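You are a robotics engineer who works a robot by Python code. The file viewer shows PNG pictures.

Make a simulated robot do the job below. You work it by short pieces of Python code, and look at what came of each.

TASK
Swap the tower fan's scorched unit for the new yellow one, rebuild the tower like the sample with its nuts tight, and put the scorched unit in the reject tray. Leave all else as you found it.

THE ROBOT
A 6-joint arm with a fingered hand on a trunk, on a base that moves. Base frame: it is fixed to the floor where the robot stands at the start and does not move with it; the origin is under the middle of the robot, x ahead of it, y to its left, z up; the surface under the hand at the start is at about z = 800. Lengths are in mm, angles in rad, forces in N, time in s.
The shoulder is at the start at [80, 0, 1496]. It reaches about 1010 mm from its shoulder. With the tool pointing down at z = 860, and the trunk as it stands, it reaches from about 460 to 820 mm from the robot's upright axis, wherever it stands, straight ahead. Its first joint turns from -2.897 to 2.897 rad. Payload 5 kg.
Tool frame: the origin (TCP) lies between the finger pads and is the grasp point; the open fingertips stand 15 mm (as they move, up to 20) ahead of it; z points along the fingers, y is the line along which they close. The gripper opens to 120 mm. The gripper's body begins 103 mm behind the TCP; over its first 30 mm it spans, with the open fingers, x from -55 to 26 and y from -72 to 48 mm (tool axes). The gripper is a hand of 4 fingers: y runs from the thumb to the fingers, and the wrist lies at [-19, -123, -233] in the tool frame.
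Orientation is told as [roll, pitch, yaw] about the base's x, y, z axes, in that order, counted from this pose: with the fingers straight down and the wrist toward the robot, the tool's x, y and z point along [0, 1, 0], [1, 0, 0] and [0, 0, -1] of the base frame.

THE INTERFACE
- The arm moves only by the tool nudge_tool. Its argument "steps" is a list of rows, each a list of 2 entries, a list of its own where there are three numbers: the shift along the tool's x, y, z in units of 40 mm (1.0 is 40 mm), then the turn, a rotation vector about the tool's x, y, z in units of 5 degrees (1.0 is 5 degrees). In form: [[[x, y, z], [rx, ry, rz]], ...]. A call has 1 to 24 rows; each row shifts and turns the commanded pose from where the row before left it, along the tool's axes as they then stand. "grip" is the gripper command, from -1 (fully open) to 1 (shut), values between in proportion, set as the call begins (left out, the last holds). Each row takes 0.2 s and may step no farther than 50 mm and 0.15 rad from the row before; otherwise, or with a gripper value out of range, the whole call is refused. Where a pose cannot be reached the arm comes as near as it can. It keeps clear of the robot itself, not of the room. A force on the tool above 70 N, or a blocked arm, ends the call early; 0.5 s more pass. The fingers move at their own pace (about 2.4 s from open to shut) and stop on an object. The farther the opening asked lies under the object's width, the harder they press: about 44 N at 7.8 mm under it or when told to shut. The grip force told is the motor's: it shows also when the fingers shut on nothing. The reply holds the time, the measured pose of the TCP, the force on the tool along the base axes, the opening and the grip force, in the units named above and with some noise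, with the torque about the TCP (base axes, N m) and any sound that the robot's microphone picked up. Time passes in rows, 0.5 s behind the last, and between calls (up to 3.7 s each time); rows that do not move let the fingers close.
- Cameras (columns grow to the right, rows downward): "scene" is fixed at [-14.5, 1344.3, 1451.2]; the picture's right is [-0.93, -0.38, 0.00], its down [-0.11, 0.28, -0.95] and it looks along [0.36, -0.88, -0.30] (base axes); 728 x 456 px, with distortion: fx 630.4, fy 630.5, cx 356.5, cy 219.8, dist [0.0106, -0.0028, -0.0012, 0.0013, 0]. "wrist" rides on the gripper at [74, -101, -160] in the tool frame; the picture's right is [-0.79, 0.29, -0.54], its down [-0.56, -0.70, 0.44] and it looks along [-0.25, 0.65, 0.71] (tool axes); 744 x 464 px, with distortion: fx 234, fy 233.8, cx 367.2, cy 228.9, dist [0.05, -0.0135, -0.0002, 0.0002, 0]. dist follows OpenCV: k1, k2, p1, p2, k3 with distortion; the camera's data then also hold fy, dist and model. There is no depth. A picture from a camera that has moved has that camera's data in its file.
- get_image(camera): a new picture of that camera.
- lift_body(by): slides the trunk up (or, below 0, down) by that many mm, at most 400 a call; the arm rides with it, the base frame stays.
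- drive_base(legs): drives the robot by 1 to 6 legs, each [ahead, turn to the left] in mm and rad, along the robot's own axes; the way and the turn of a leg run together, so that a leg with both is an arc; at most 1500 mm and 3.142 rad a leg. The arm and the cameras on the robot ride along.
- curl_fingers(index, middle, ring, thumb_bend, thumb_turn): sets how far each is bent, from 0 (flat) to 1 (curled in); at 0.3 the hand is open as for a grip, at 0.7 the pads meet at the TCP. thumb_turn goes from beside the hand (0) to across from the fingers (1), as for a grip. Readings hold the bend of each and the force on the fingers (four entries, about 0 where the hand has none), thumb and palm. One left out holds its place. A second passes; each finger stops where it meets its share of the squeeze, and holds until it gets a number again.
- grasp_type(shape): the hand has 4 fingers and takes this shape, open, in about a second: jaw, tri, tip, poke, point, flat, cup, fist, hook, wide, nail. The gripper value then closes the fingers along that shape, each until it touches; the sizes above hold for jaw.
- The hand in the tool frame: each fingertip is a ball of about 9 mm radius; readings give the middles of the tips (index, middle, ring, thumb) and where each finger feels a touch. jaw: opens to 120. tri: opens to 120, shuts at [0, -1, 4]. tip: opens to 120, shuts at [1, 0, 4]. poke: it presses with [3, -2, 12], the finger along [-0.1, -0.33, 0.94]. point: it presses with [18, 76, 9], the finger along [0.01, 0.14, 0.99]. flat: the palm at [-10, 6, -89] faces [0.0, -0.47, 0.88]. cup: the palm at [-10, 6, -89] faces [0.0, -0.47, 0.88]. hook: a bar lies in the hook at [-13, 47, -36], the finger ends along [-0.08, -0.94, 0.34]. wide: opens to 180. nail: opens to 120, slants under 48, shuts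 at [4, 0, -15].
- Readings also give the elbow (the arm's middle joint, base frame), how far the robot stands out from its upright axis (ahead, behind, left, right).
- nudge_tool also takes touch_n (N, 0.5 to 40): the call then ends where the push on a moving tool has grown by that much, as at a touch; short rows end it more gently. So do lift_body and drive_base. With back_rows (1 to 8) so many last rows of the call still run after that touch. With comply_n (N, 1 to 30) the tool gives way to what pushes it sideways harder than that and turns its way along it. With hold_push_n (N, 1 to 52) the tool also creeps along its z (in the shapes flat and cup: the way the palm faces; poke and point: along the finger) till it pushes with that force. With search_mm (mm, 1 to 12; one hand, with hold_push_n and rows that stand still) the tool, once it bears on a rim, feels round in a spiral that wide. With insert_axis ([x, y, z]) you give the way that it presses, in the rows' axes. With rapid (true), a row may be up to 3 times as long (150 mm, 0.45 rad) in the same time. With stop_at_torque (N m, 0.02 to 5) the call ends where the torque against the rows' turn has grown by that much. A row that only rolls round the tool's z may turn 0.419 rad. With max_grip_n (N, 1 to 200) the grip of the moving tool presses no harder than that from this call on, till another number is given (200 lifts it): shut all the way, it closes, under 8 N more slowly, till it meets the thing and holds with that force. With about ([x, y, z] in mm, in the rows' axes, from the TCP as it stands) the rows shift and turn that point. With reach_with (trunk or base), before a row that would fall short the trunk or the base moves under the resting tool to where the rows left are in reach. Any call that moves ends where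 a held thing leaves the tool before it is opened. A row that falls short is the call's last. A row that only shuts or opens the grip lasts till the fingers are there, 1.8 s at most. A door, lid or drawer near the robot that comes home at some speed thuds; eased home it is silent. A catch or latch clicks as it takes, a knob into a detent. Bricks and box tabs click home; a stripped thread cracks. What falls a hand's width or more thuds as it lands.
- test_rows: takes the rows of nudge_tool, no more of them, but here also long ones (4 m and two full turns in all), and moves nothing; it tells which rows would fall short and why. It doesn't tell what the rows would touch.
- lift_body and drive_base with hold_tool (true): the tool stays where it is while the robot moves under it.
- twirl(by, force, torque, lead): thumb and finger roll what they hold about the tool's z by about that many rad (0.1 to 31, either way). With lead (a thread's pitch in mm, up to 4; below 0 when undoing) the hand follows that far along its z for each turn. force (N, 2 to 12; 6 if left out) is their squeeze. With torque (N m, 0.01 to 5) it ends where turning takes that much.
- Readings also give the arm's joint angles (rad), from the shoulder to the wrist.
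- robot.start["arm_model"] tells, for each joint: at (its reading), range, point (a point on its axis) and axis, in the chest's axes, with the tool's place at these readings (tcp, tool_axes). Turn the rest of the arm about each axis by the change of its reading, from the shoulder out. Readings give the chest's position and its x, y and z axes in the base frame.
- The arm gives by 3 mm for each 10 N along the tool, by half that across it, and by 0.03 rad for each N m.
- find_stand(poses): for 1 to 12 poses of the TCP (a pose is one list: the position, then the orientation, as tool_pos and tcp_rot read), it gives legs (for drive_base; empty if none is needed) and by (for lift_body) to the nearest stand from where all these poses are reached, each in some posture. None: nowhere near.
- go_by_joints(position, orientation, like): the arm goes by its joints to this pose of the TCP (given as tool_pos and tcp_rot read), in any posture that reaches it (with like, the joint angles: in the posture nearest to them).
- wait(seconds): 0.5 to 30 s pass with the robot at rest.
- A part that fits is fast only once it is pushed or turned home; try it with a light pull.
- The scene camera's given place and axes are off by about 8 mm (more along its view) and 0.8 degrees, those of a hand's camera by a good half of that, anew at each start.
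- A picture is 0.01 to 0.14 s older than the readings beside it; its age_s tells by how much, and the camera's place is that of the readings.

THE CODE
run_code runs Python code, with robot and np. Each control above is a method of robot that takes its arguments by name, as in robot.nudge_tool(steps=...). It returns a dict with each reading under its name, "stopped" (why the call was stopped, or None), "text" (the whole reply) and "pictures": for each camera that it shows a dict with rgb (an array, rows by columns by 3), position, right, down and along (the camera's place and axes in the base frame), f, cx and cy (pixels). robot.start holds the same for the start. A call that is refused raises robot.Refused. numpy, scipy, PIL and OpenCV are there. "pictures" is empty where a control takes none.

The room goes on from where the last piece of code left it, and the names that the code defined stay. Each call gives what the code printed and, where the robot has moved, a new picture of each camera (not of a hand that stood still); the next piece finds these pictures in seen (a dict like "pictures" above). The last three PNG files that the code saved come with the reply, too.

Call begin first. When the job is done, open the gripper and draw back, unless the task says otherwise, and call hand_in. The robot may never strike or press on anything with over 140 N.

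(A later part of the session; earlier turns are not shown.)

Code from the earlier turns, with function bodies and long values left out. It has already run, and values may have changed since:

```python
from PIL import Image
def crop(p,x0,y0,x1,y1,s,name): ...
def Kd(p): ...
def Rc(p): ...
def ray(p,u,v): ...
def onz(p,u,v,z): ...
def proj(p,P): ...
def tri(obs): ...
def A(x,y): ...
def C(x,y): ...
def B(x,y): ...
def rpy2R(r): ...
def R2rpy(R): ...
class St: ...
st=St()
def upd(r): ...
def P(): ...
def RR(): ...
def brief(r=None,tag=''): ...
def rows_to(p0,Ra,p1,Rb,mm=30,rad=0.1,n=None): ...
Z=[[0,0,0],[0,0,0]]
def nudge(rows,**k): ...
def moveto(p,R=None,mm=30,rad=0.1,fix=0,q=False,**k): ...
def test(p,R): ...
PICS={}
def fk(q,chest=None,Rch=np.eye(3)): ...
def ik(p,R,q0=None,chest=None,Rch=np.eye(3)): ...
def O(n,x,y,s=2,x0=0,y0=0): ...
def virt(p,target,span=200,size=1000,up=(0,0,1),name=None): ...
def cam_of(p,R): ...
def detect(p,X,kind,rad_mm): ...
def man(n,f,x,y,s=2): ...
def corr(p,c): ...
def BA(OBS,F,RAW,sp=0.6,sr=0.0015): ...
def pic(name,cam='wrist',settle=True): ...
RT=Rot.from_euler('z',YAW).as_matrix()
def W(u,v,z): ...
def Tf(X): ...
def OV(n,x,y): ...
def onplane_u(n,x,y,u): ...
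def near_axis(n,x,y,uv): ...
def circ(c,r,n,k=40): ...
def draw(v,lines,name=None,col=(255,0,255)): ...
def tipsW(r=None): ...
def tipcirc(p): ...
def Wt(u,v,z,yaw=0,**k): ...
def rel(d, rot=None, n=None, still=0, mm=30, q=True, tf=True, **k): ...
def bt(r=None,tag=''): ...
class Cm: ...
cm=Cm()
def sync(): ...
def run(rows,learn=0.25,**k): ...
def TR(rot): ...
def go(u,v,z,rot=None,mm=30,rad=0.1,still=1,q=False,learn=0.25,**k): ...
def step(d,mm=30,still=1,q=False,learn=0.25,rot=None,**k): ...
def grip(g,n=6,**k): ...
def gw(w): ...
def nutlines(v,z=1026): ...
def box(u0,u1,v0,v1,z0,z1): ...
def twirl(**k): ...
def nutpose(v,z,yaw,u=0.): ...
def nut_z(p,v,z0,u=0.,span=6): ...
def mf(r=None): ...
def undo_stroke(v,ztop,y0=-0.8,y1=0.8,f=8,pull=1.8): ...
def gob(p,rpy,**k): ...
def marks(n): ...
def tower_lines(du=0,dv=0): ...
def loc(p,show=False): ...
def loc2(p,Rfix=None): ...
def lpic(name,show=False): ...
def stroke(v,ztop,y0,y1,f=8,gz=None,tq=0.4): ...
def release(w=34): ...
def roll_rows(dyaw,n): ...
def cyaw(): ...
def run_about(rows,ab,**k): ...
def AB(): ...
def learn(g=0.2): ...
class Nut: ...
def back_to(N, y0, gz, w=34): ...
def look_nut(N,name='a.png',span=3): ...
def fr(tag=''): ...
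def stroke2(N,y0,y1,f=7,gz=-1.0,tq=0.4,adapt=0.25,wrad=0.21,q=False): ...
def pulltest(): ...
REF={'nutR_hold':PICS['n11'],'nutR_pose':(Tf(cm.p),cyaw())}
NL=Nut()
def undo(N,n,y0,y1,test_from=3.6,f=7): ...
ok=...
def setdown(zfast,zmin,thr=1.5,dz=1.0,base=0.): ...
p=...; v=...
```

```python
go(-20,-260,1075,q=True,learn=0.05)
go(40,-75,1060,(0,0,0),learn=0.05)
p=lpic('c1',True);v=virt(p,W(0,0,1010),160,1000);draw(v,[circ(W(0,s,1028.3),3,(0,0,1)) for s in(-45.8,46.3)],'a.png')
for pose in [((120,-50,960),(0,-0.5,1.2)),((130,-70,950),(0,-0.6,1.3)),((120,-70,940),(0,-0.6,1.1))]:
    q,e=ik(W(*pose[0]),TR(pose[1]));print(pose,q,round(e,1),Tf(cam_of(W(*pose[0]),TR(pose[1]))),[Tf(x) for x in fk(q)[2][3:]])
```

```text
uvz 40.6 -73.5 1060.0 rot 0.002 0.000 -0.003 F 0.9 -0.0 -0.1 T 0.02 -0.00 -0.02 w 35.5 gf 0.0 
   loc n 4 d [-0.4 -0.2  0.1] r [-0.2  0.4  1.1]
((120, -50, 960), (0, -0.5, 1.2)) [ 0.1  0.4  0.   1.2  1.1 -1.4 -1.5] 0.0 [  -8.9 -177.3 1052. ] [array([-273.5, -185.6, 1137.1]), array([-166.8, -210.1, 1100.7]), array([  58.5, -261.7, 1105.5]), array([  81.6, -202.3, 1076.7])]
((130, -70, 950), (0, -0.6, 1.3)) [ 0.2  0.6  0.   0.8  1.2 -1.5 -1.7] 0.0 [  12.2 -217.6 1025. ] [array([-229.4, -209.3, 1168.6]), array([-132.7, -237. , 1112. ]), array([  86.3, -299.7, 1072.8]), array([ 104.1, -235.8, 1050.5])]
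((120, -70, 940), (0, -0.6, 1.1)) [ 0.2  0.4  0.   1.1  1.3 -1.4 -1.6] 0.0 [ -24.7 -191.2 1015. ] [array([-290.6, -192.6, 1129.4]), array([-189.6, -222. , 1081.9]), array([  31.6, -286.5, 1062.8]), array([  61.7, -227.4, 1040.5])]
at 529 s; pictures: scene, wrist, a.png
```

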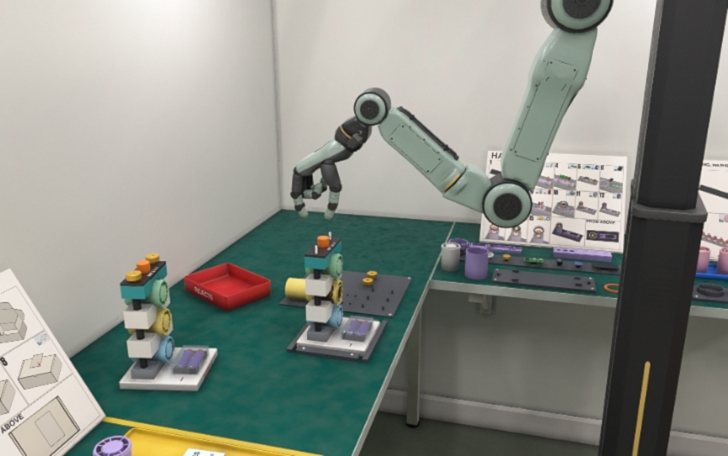

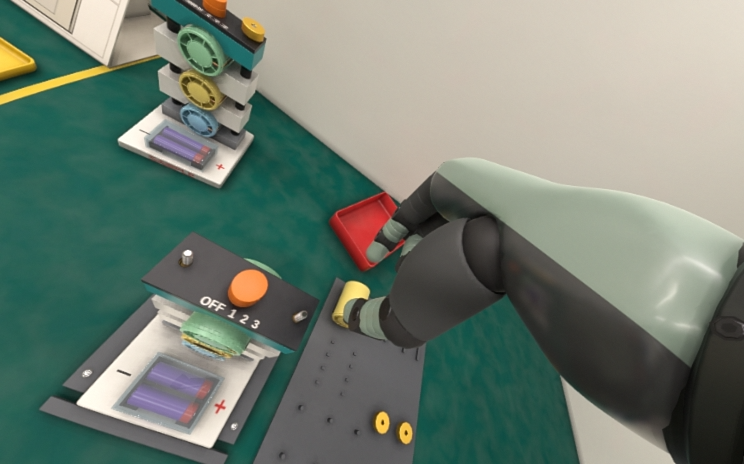

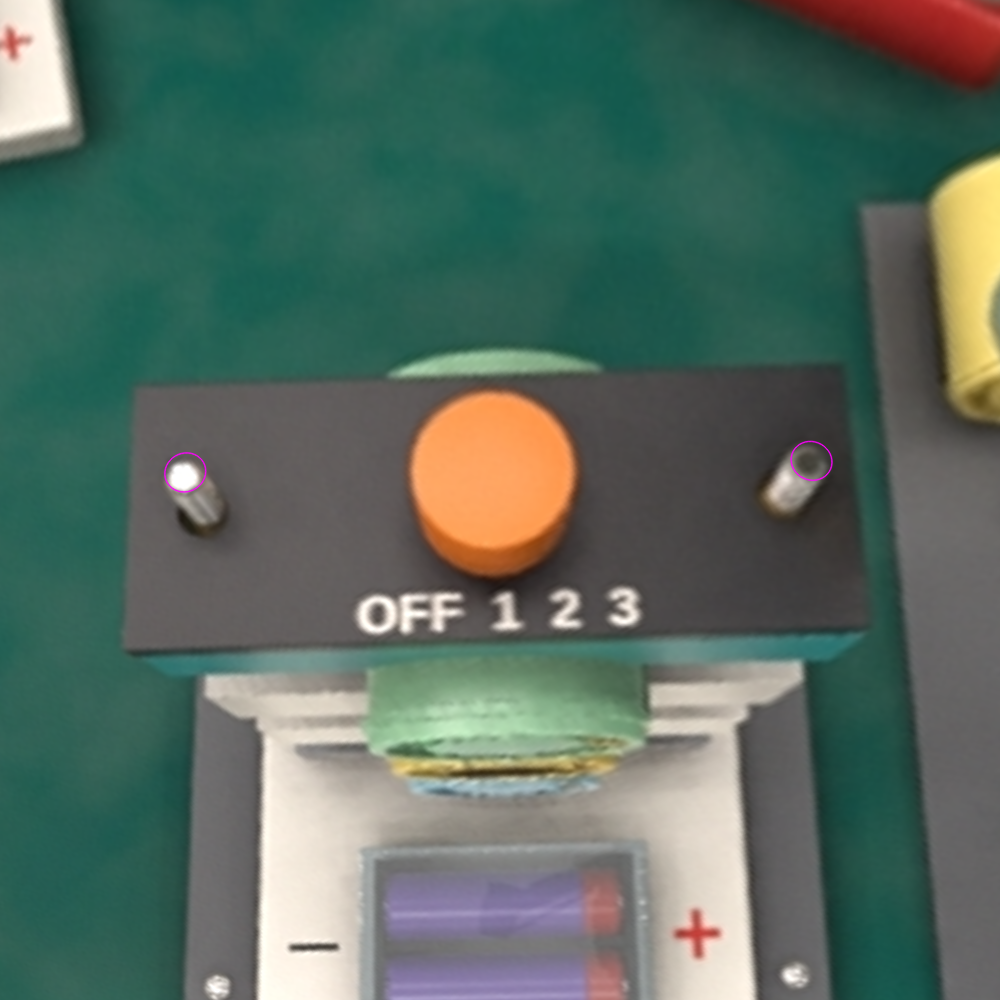

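```python
go(120,-90,1060,(0,-0.3,1.2),learn=0.05,q=True)
go(130,-70,950,(0,-0.6,1.3),learn=0.05)
p=lpic('sd1',True);v=virt(p,W(0,0,920),260,1100)
def unit_lines(u,v,z,L=67,r=25): return [circ(W(u+s*L/2,v,z),r,RT[:,0]) for s in(-1,1)]
draw(v,sum([unit_lines(0,0,z) for z in(851,909,967)],[]),'a.png');Image.fromarray(v['rgb']).save('b.png')
```

```text
uvz 132.4 -70.7 953.0 rot 0.005 -0.599 1.294 F -0.4 -0.7 -0.2 T -0.01 0.02 -0.04 w 35.5 gf 0.0 
   loc n 2 d [-1.   0.5 -0.2] r [-0.2  0.3 -0.3]
at 534 s; pictures: scene, wrist, a.png, b.png
```

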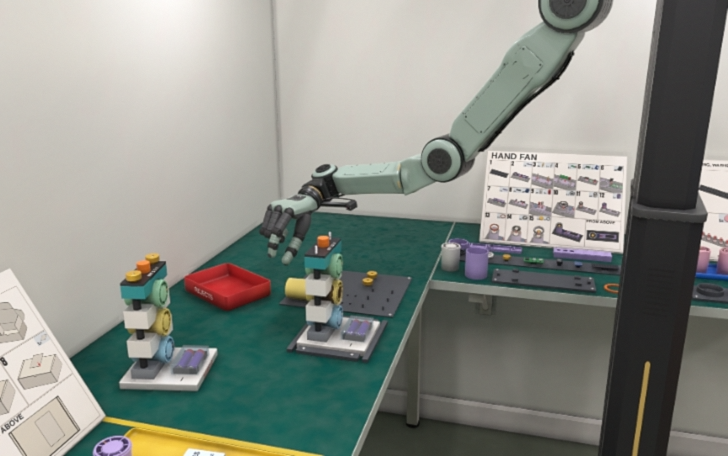

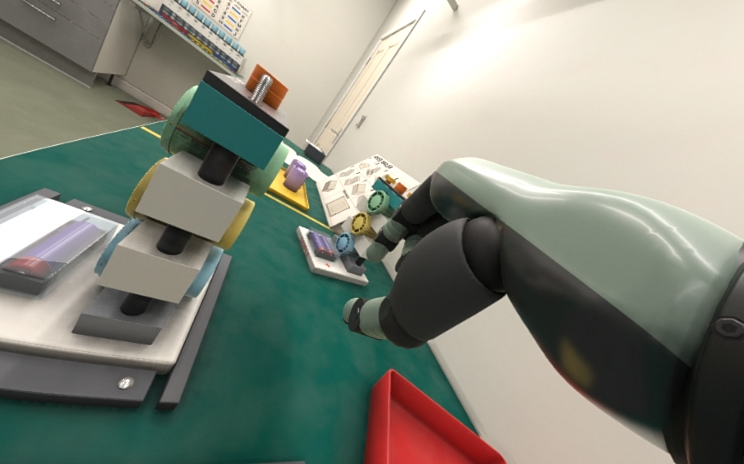

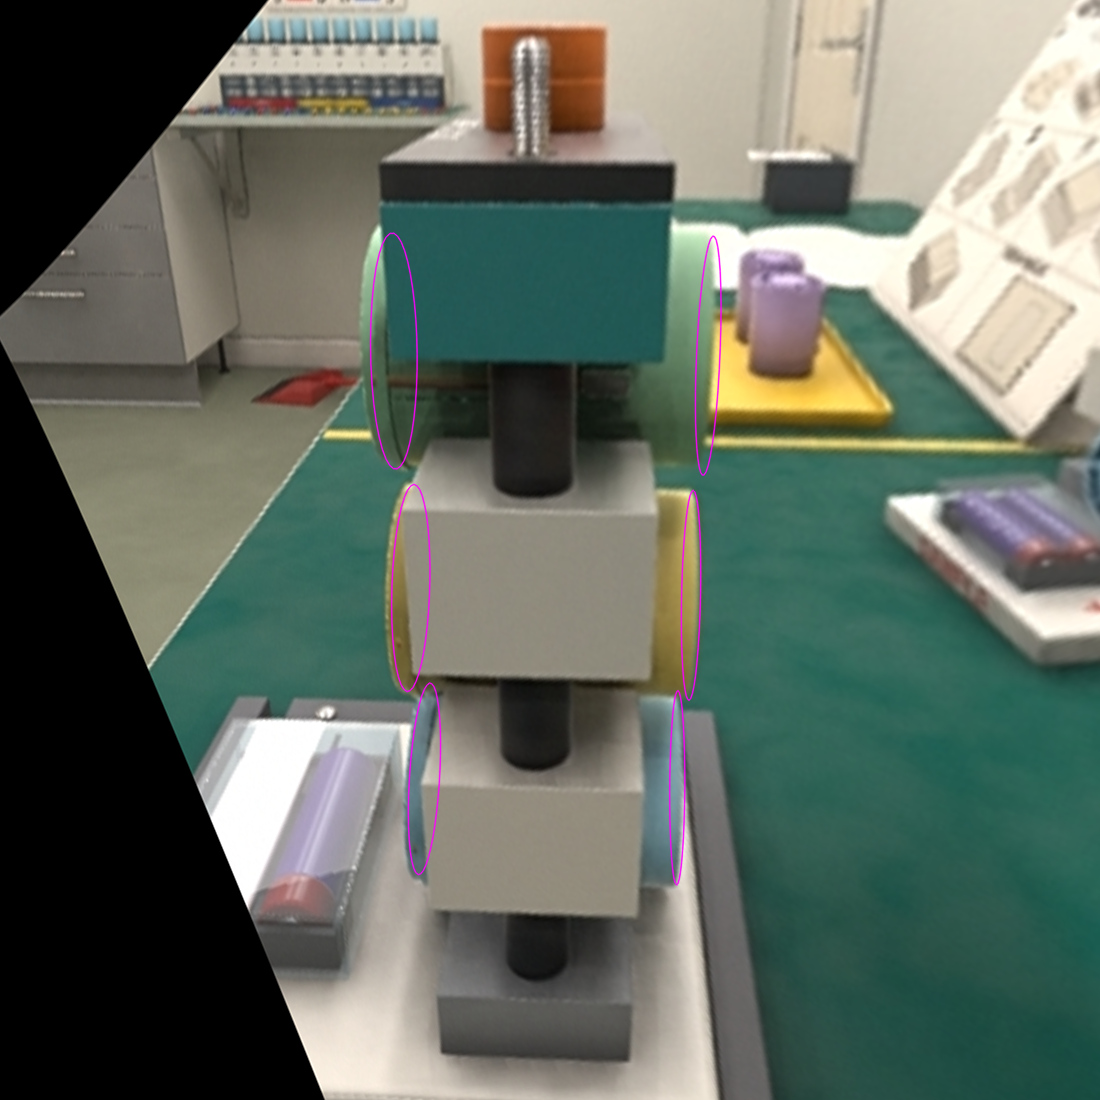

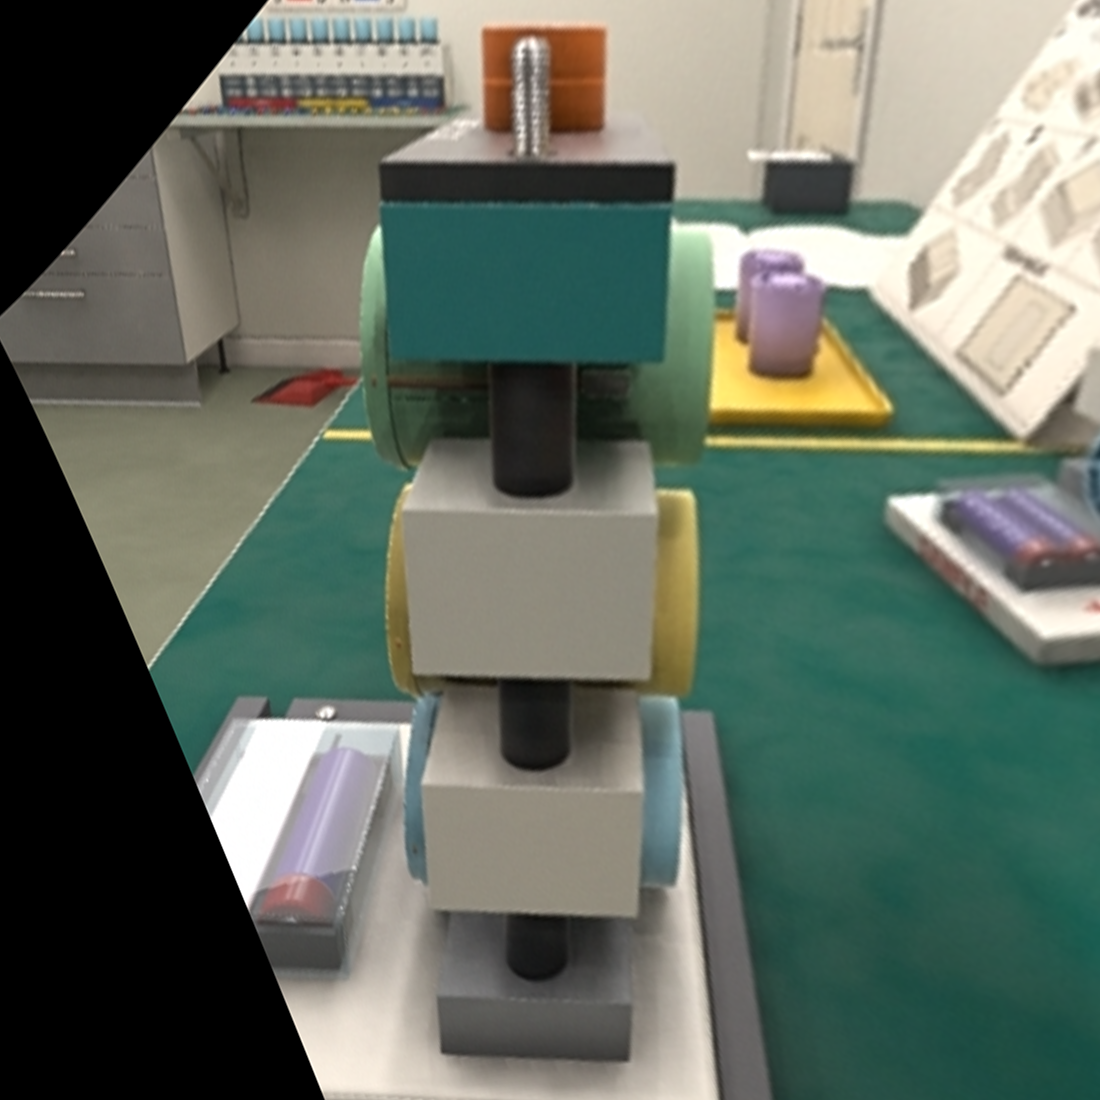

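```python
go(120,-90,1075,(0,-0.3,1.2),learn=0.05,q=True)
go(2,0.7,1085,(0,0,0),learn=0.05,q=True)
r=upd(robot.grasp_type(shape='tri'))
run([Z]*5,grip=gw(64),learn=0.1)
go(2,0.7,1040,(0,0,0),mm=12,learn=0.1)
go(2,0.7,1022,(0,0,0),mm=6,learn=0.2);print(st.r['fingertips'])
def tipcirc(p,ids=(0,1,3)): return [circ(c,9,c-p['position']) for c in tipsW()[list(ids)]]
p=lpic('c2',True);v=virt(p,W(0,0,1010),170,1000);draw(v,tipcirc(p),'a.png')
go(2,0.7,1009.5,(0,0,0),mm=3,touch_n=3,learn=0.1);fr()
p=lpic('c3',True);v=virt(p,W(0,0,1010),170,1000);draw(v,tipcirc(p),'b.png');
```

```text
uvz 2.4 -1.9 1039.7 rot -0.005 -0.001 -0.003 F 0.2 0.3 0.3 T -0.01 -0.03 0.03 w 63.6 gf 0.1 
 uvz 0.6 0.5 1022.9 rot -0.005 -0.001 -0.005 F 0.1 -0.0 -0.4 T -0.01 -0.02 0.00 w 63.6 gf 0.0 
[[10.6, 41.5, 4.7], [-11.3, 40.3, 5.4], [-33.2, -8.1, -65.7], [-0.4, -42.1, 4.3]]
   loc n 6 d [ 1.2 -0.7 -0.4] r [-0.3 -0.1  0.1]
 uvz 2.7 0.8 1009.3 rot -0.005 -0.001 -0.003 F 0.2 0.9 0.0 T 0.04 0.02 0.01 w 63.6 gf 0.1 
 w 63.6 gf 0.1 ff [0.1, 0.1, 0.1, 0.0, 0.0, 0.0] tips [10.6, 41.5, 4.7] [-0.4, -42.1, 4.3] touch None F [0.2 0.9 0. ] T [0.04, 0.02, 0.01] t 546.8
   loc n 5 d [ 0.4 -1.  -0.5] r [-0.2 -0.1 -0.1]
at 547 s; pictures: scene, wrist, a.png, b.png
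```

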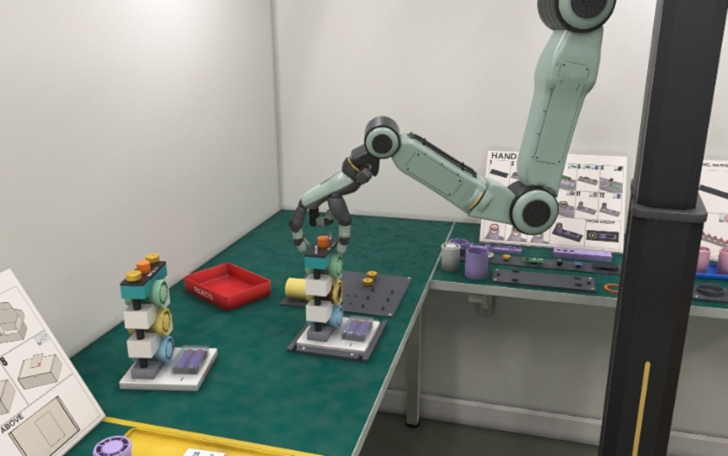

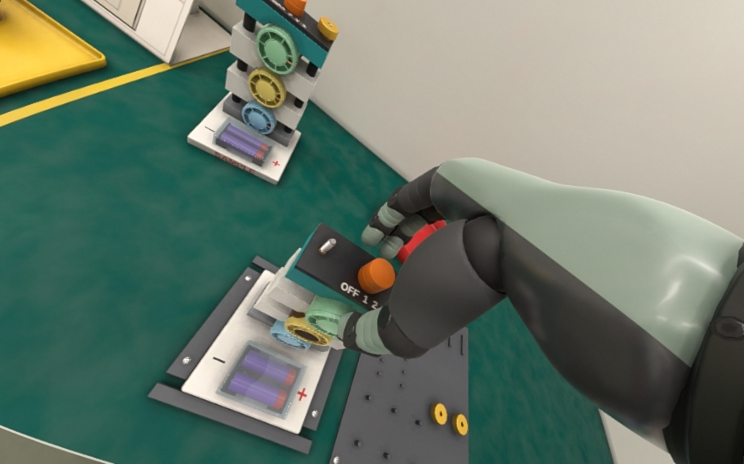

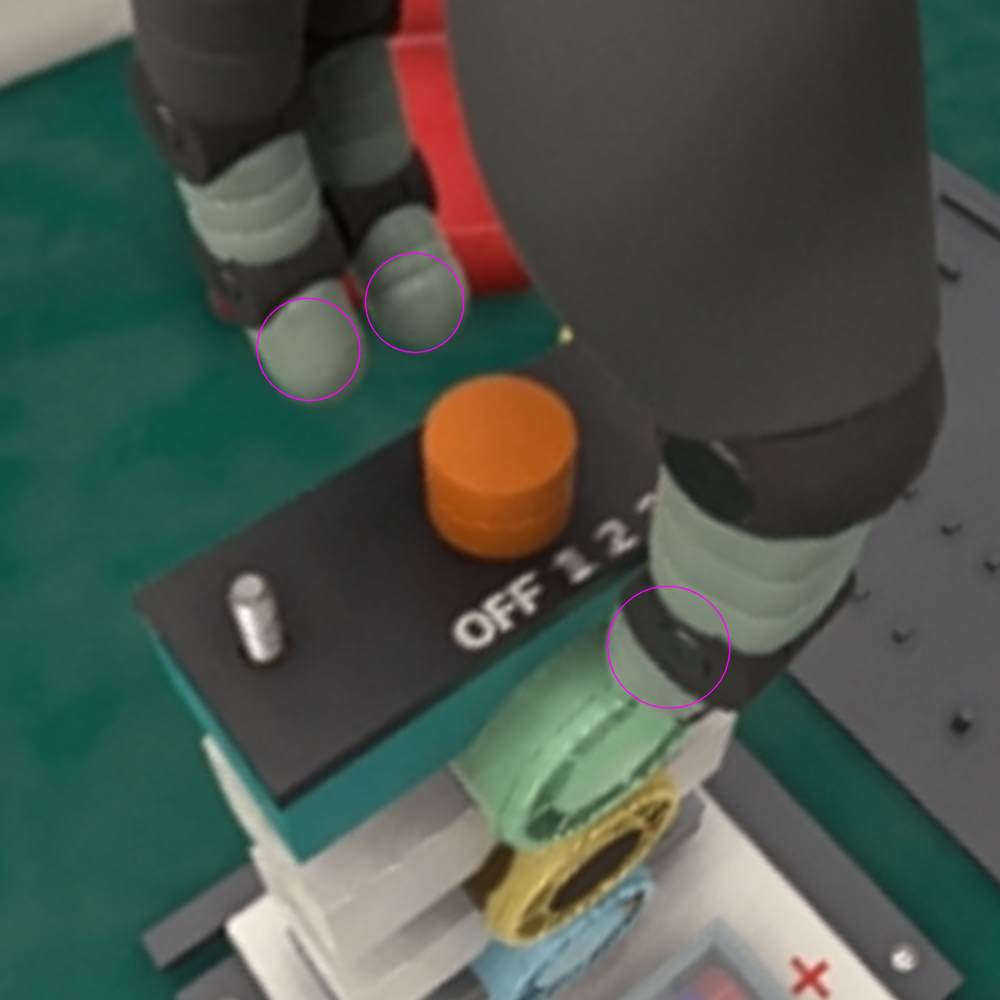

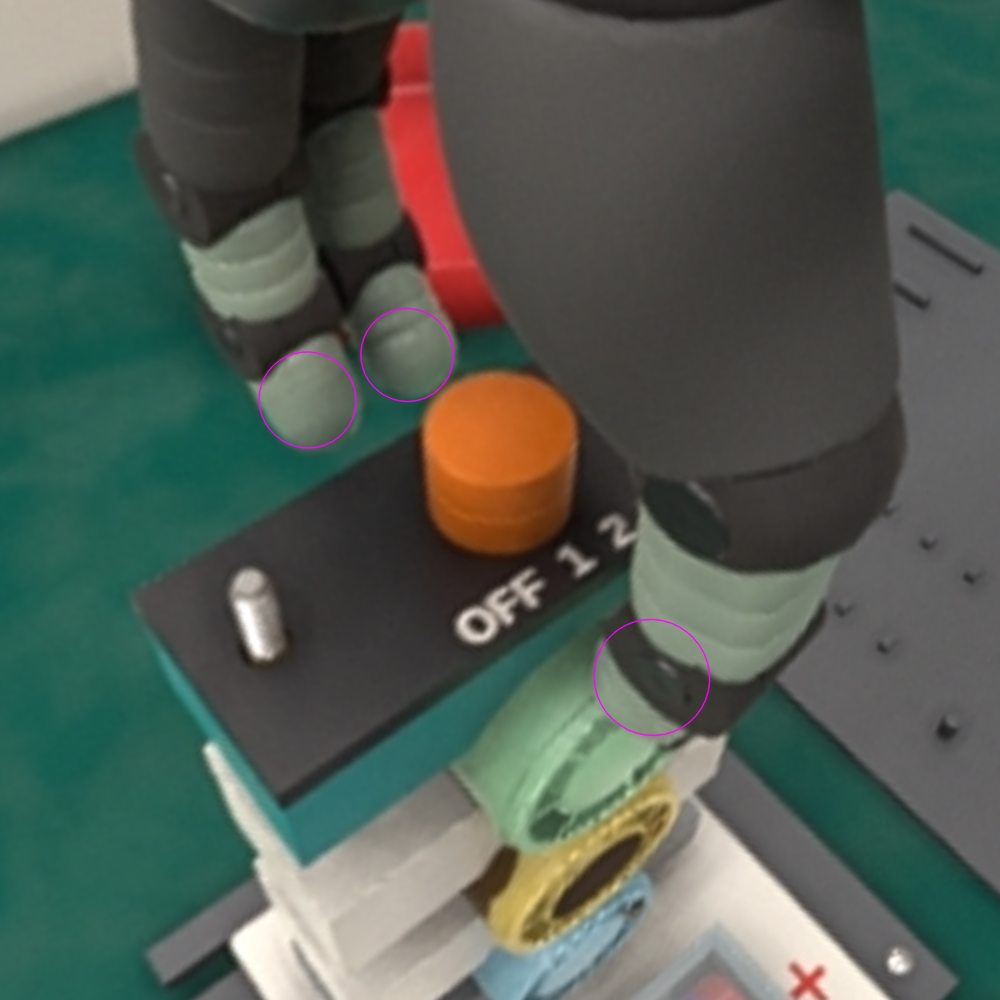

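```python
go(2,0.7,1015,(0,0,0),mm=3,learn=0.1)
run([Z]*4,grip=gw(50),learn=0.1);fr()
go(2,0.7,1009.5,(0,0,0),mm=2,touch_n=3,learn=0.1,still=2);fr()
r=run([Z]*6,grip=1,max_grip_n=14,learn=0);fr();print(r['fingertips']);bt()
p=lpic('c4',True);v=virt(p,W(0,0,1010),170,1000);draw(v,tipcirc(p),'b.png');
```

```text
uvz 1.7 0.5 1015.2 rot -0.005 -0.001 -0.005 F -0.5 0.8 0.2 T -0.01 0.03 0.00 w 63.6 gf 0.0 
 w 49.6 gf 0.2 ff [0.1, 0.0, 0.1, 0.1, 0.1, 0.1] tips [10.8, 33.9, 4.9] [0.0, -35.9, 3.8] touch None F [ 0.1  0.1 -0.1] T [0.0, 0.0, -0.01] t 549.7
 uvz 2.8 0.7 1007.3 rot -0.005 -0.001 -0.003 F 0.1 0.7 0.1 T -0.02 0.01 -0.01 w 49.6 gf 0.1 
 w 49.6 gf 0.1 ff [0.0, 0.0, 0.1, 0.1, 0.0, 0.1] tips [10.8, 33.9, 4.9] [0.0, -35.9, 3.8] touch None F [ 0.2 -0.1  0.1] T [-0.02, 0.01, -0.01] t 550.9
 w 38.9 gf 14.3 ff [7.0, 5.6, 0.0, 0.1, 12.8, 0.0] tips [10.3, 28.4, 5.0] [0.1, -30.3, 2.8] touch [[11.4, 21.3, 4.0], [-12.0, 21.9, 4.2], None, [-1.0, -22.7, 3.0]] F [-0.1 -0.1  0.1] T [0.02, 0.0, -0.04] t 553.1
[[10.3, 28.4, 5.0], [-12.1, 27.8, 5.0], [-33.1, -6.3, -78.2], [0.1, -30.3, 2.8]]
 uvz 2.9 0.8 1007.2 rot -0.005 -0.001 -0.003 F 0.1 -0.9 0.9 T 0.02 -0.00 -0.04 w 38.9 gf 14.3 
   loc n 5 d [0.3 1.  0.6] r [ 0.3 -0.1 -0.3]
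at 554 s; pictures: scene, wrist, b.png
```

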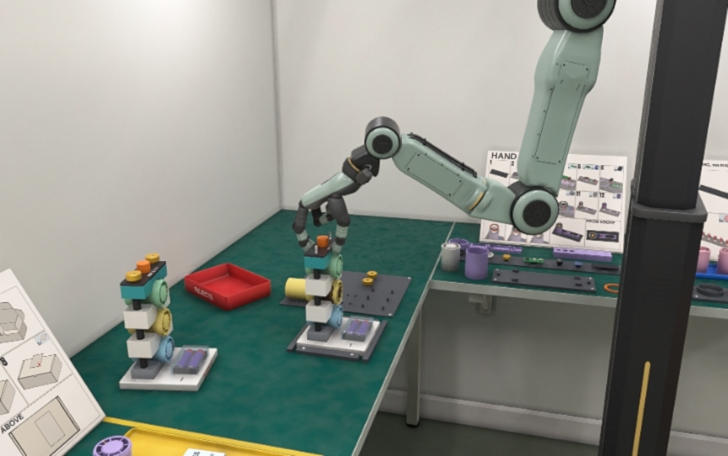

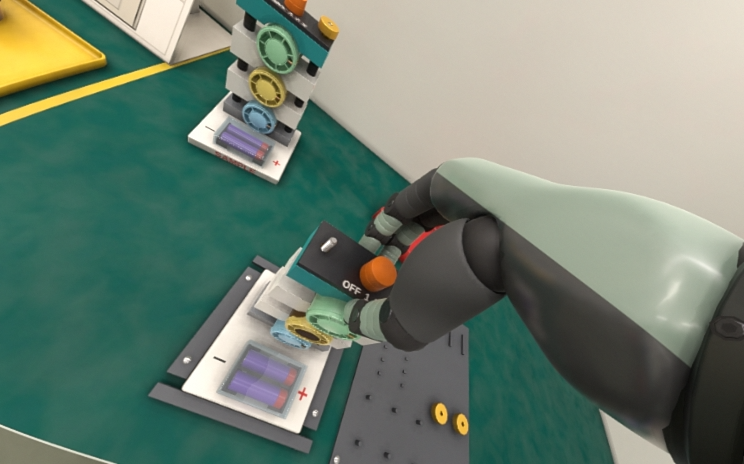

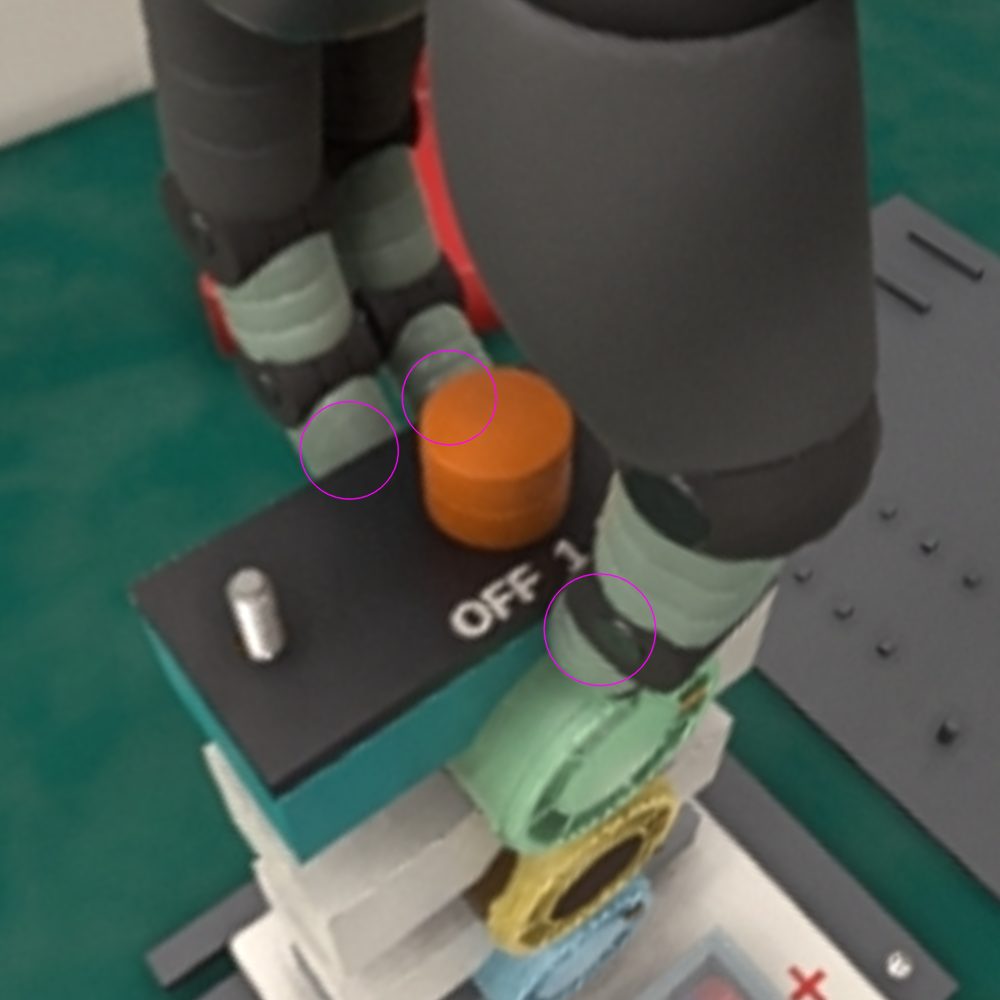

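```python
REF['cap_grip']=(PICS['c4'],Tf(cm.p),Tf(P()),Tf(fk(st.r['joint angles'])[0]));print(REF['cap_grip'][1:])
def lift(steps,lim=5,base=0):
    for d in steps:
        r=step([0,0,d],mm=2.5,still=3,learn=0,q=True);print('z %.1f'%Tf(cm.p)[2],Tf(P()),'F',mf(),'T',np.round(100*RT.T@np.array(r['wrist_torque'])),'w',r['width'],r['stopped'] or '')
        if mf()[2]<-lim or r['stopped'] or np.linalg.norm(mf()[:2])>5: return False
    return True
ok=lift([3,4,5,8,10,10,10,12])
p=lpic('c5',True);v=virt(p,W(0,0,1040),200,1000);draw(v,tipcirc(p),'b.png');fr()
```

```text
(array([   2.1,    0.7, 1009.3]), array([   2.9,    0.8, 1007.2]), array([   1.8,    0.6, 1007.8]))
z 1012.3 [   2.9    1.1 1010.1] F [ 0.   0.3 -0.2] T [0. 1. 3.] w 38.9 
z 1016.3 [   2.2    1.6 1015.1] F [-0.2  0.3 -0.9] T [ 1. -0. -1.] w 38.9 
z 1021.3 [   2.9    1.9 1022.3] F [-0.8  0.1 -1.3] T [ 3. -0. -4.] w 38.9 
z 1029.3 [   3.3    2.3 1029.7] F [ 0.1 -0.3 -0.7] T [0. 1. 5.] w 38.9 
z 1039.3 [   1.5    1.4 1039.8] F [-0.5  0.1 -0.9] T [-1. -1.  0.] w 38.9 
z 1049.3 [   2.9    0.8 1048.9] F [-0.1  0.2 -1. ] T [ 3. -0.  2.] w 38.9 
z 1059.3 [   1.6    1.9 1059.1] F [-0.1 -0.4 -1. ] T [ 2. -0. -2.] w 38.9 
z 1071.3 [   2.5    1.6 1071.2] F [-0.3 -0.2 -1.1] T [-4.  3. -1.] w 38.9 
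   loc n 6 d [ 0.3 -0.7  0.2] r [-0.2 -0.2  0.5]
 w 38.9 gf 14.0 ff [6.5, 5.7, 0.0, 0.0, 12.2, 0.0] tips [10.3, 28.4, 5.0] [0.1, -30.3, 2.8] touch [[11.5, 20.5, 3.5], [-12.1, 22.4, 3.7], None, [-0.4, -23.0, 2.9]] F [ 0.1  0.2 -0.8] T [0.02, 0.0, -0.03] t 565.1
at 565 s; pictures: scene, wrist, b.png
```

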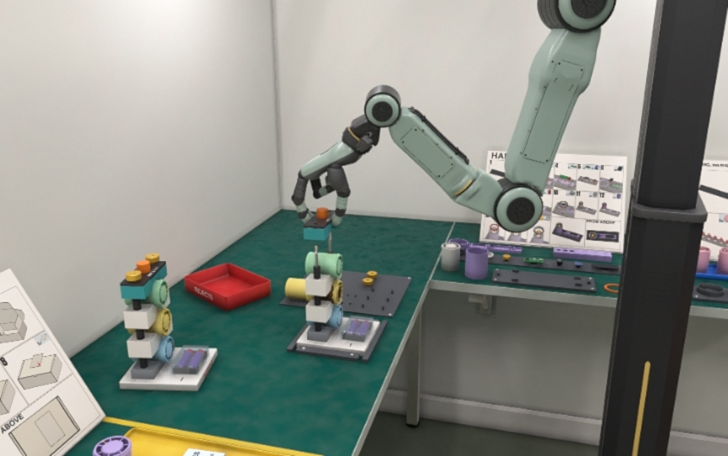

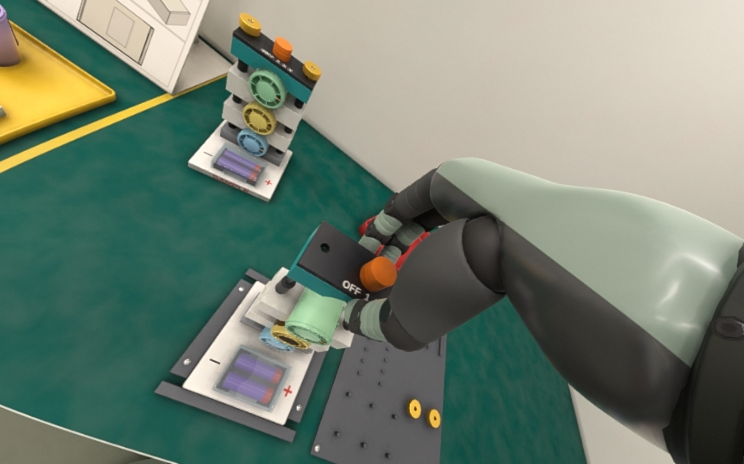

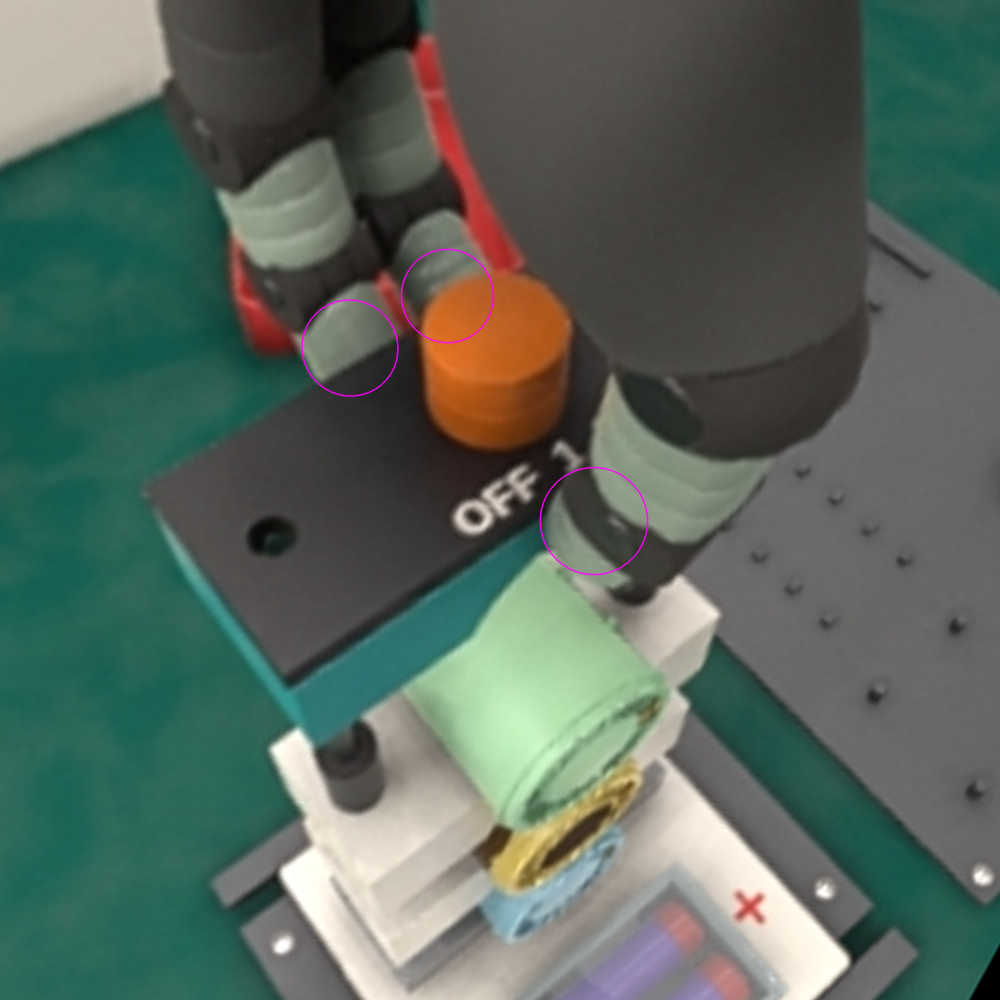

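```python
REF['cap_hold']=(PICS['c5'],Tf(cm.p),Tf(P()),Tf(fk(st.r['joint angles'])[0]));print(REF['cap_hold'][1:])
step([0,0,12],q=True,learn=0.1)
go(-45,200,1083,(0,0,0),mm=25,learn=0.05)
go(-45,200,900,(0,0,0),mm=25,learn=0.05)
p=pic('c6');crop(p,0,0,744,464,1.5,'a.png')
setdown(835,822,thr=2.0,base=-0.9);fr()
p=pic('c7');REF['cap_down']=(p,Tf(cm.p),Tf(P()),Tf(fk(st.r['joint angles'])[0]));print(REF['cap_down'][1:])
v=virt(p,P(),200,900);draw(v,tipcirc(p),'b.png');
```

```text
(array([   2.1,    0.7, 1071.3]), array([   2.6,    1.6, 1071.2]), array([   2. ,    1.2, 1070.4]))
 uvz -44.3 200.3 1082.2 rot 0.003 0.003 0.003 F 0.9 -0.2 -0.2 T -0.00 -0.02 0.02 w 38.3 gf 14.1 
 uvz -42.9 199.0 899.5 rot 0.001 0.003 0.003 F -0.2 0.6 0.2 T 0.02 0.01 0.03 w 37.1 gf 14.0 
 uvz -43.8 200.2 836.2 rot 0.003 0.003 0.003 F 0.3 -0.3 -0.8 T 0.01 0.02 0.00 w 36.6 gf 13.2 
down uvz -45.0 200.0 827.6 rot 0.005 0.001 0.003 F -0.1 -0.2 2.7 T 0.03 -0.06 -0.01 w 37.8 gf 14.1 
  cmd [-44.8 200.  825.1] [-0.3  0.2  2.4]
 w 37.8 gf 14.1 ff [7.4, 5.0, 0.1, 0.0, 12.9, 0.0] tips [11.4, 26.8, 5.4] [-0.4, -30.6, 3.1] touch [[10.5, 20.9, 5.4], [-11.9, 20.5, 3.8], None, [0.0, -22.7, 2.9]] F [-0.3  0.2  2.4] T [0.04, -0.06, -0.01] t 579.4
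(array([-44.8, 200. , 825.1]), array([-45. , 200. , 827.6]), array([-44.6, 200.6, 827.6]))
at 580 s; pictures: scene, wrist, a.png, b.png
```

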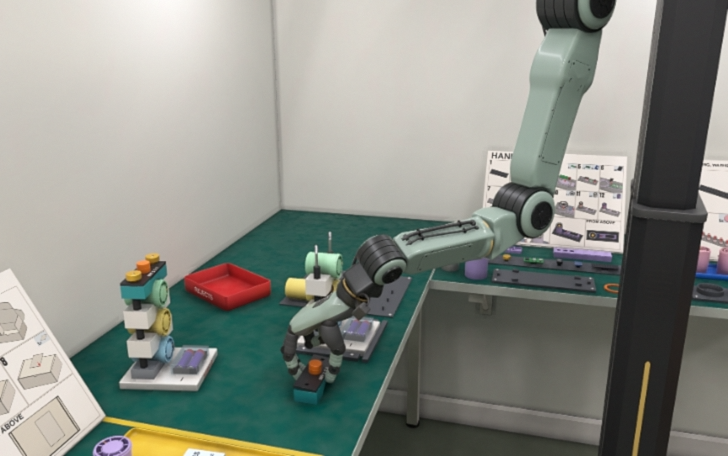

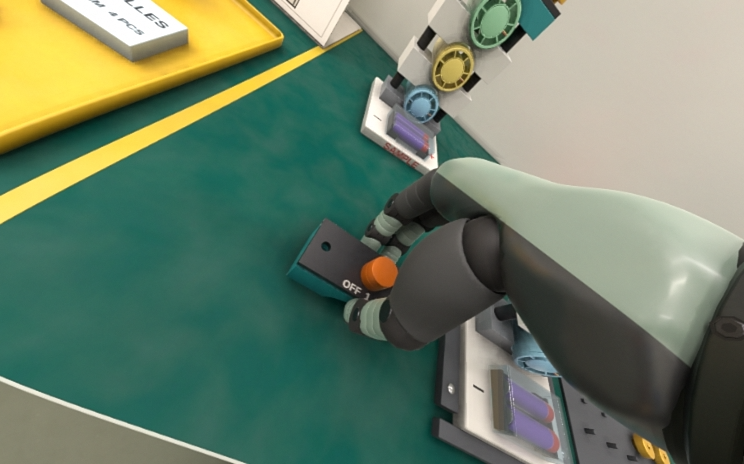

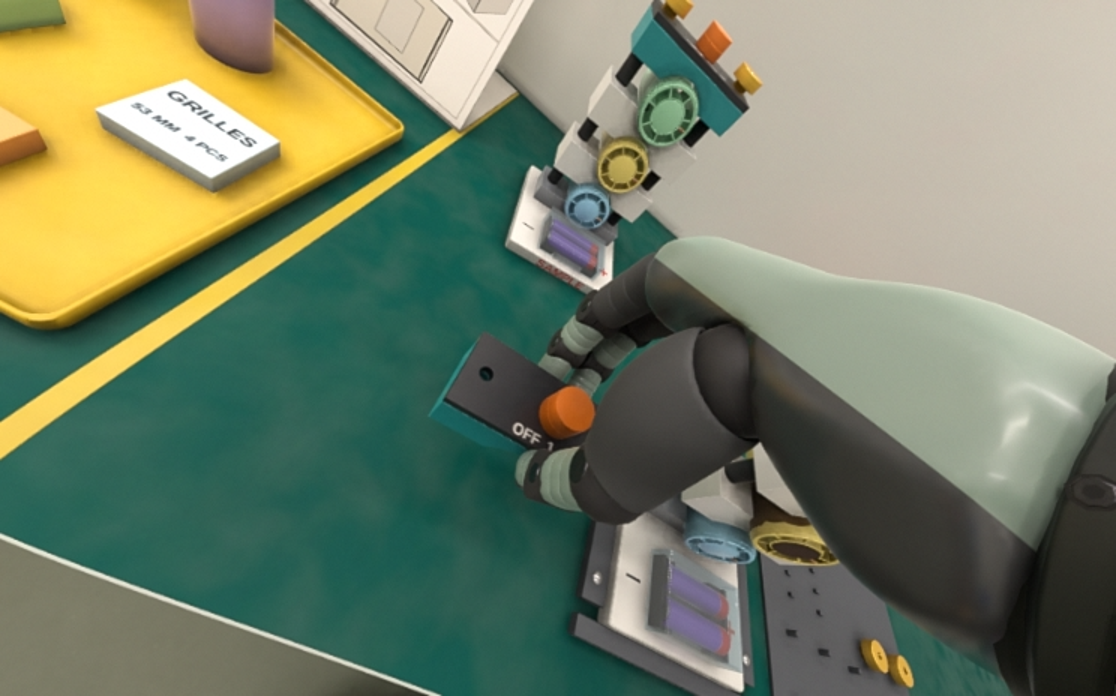

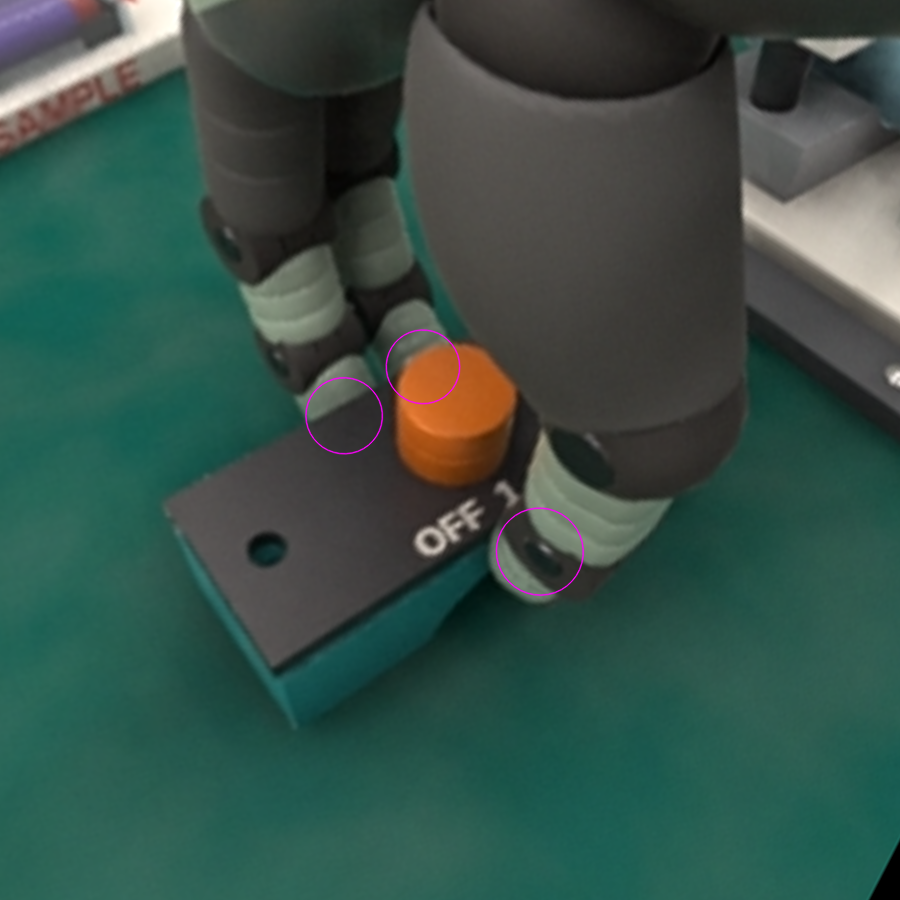

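```python
step([0,0,1.5],learn=0)
run([Z]*5,grip=gw(66),learn=0);fr()
p=pic('c8');REF['cap_rest']=p
step([0,0,40],mm=10,learn=0.1)
p=pic('c9');v=virt(p,W(-45,200,820),200,900,name='a.png')
go(-45,200,1085,learn=0.05,q=True)
go(30,-70,1075,(0,0,0),learn=0.05)
p=lpic('g1',True);v=virt(p,W(0,0,985),180,1000);draw(v,[circ(W(0,s,1028.3),3,(0,0,1)) for s in(-45.8,46.3)]+unit_lines(-1.2,0,968.5),'b.png')
gob([540,30,1075],[0,-0.3,0.3],learn=0.05)
gob([545,45,950],[0,-0.6,0.45],learn=0.05)
p=lpic('g2',True);v=virt(p,W(0,0,970),200,1000);draw(v,[circ(W(0,s,1028.3),3,(0,0,1)) for s in(-45.8,46.3)]+unit_lines(-1.2,0,968.5),'c.png');
```

```text
uvz -44.9 199.9 828.0 rot 0.003 0.001 0.003 F -0.2 0.0 0.4 T -0.00 -0.02 -0.01 w 37.1 gf 13.9 
 w 65.5 gf 0.0 ff [0.1, 0.0, 0.0, 0.0, 0.0, 0.0] tips [9.8, 41.2, 4.8] [-0.5, -43.4, 2.5] touch None F [0.2 0.1 0.2] T [0.02, -0.01, -0.02] t 582.8
 uvz -43.7 202.5 865.7 rot 0.003 0.003 0.003 F 0.1 0.1 -0.8 T -0.01 -0.01 0.04 w 65.5 gf 0.1 
 uvz 28.8 -70.2 1075.0 rot 0.005 0.003 0.003 F -0.8 0.8 0.5 T -0.02 0.00 0.01 w 65.5 gf 0.1 
   loc n 4 d [ 0.5 -0.4  0.5] r [-0.2 -0.   1. ]
   loc n 3 d [ 1.  -0.1 -0.5] r [-0.1 -0.1  0.1]
at 594 s; pictures: scene, wrist, a.png, b.png, c.png
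```

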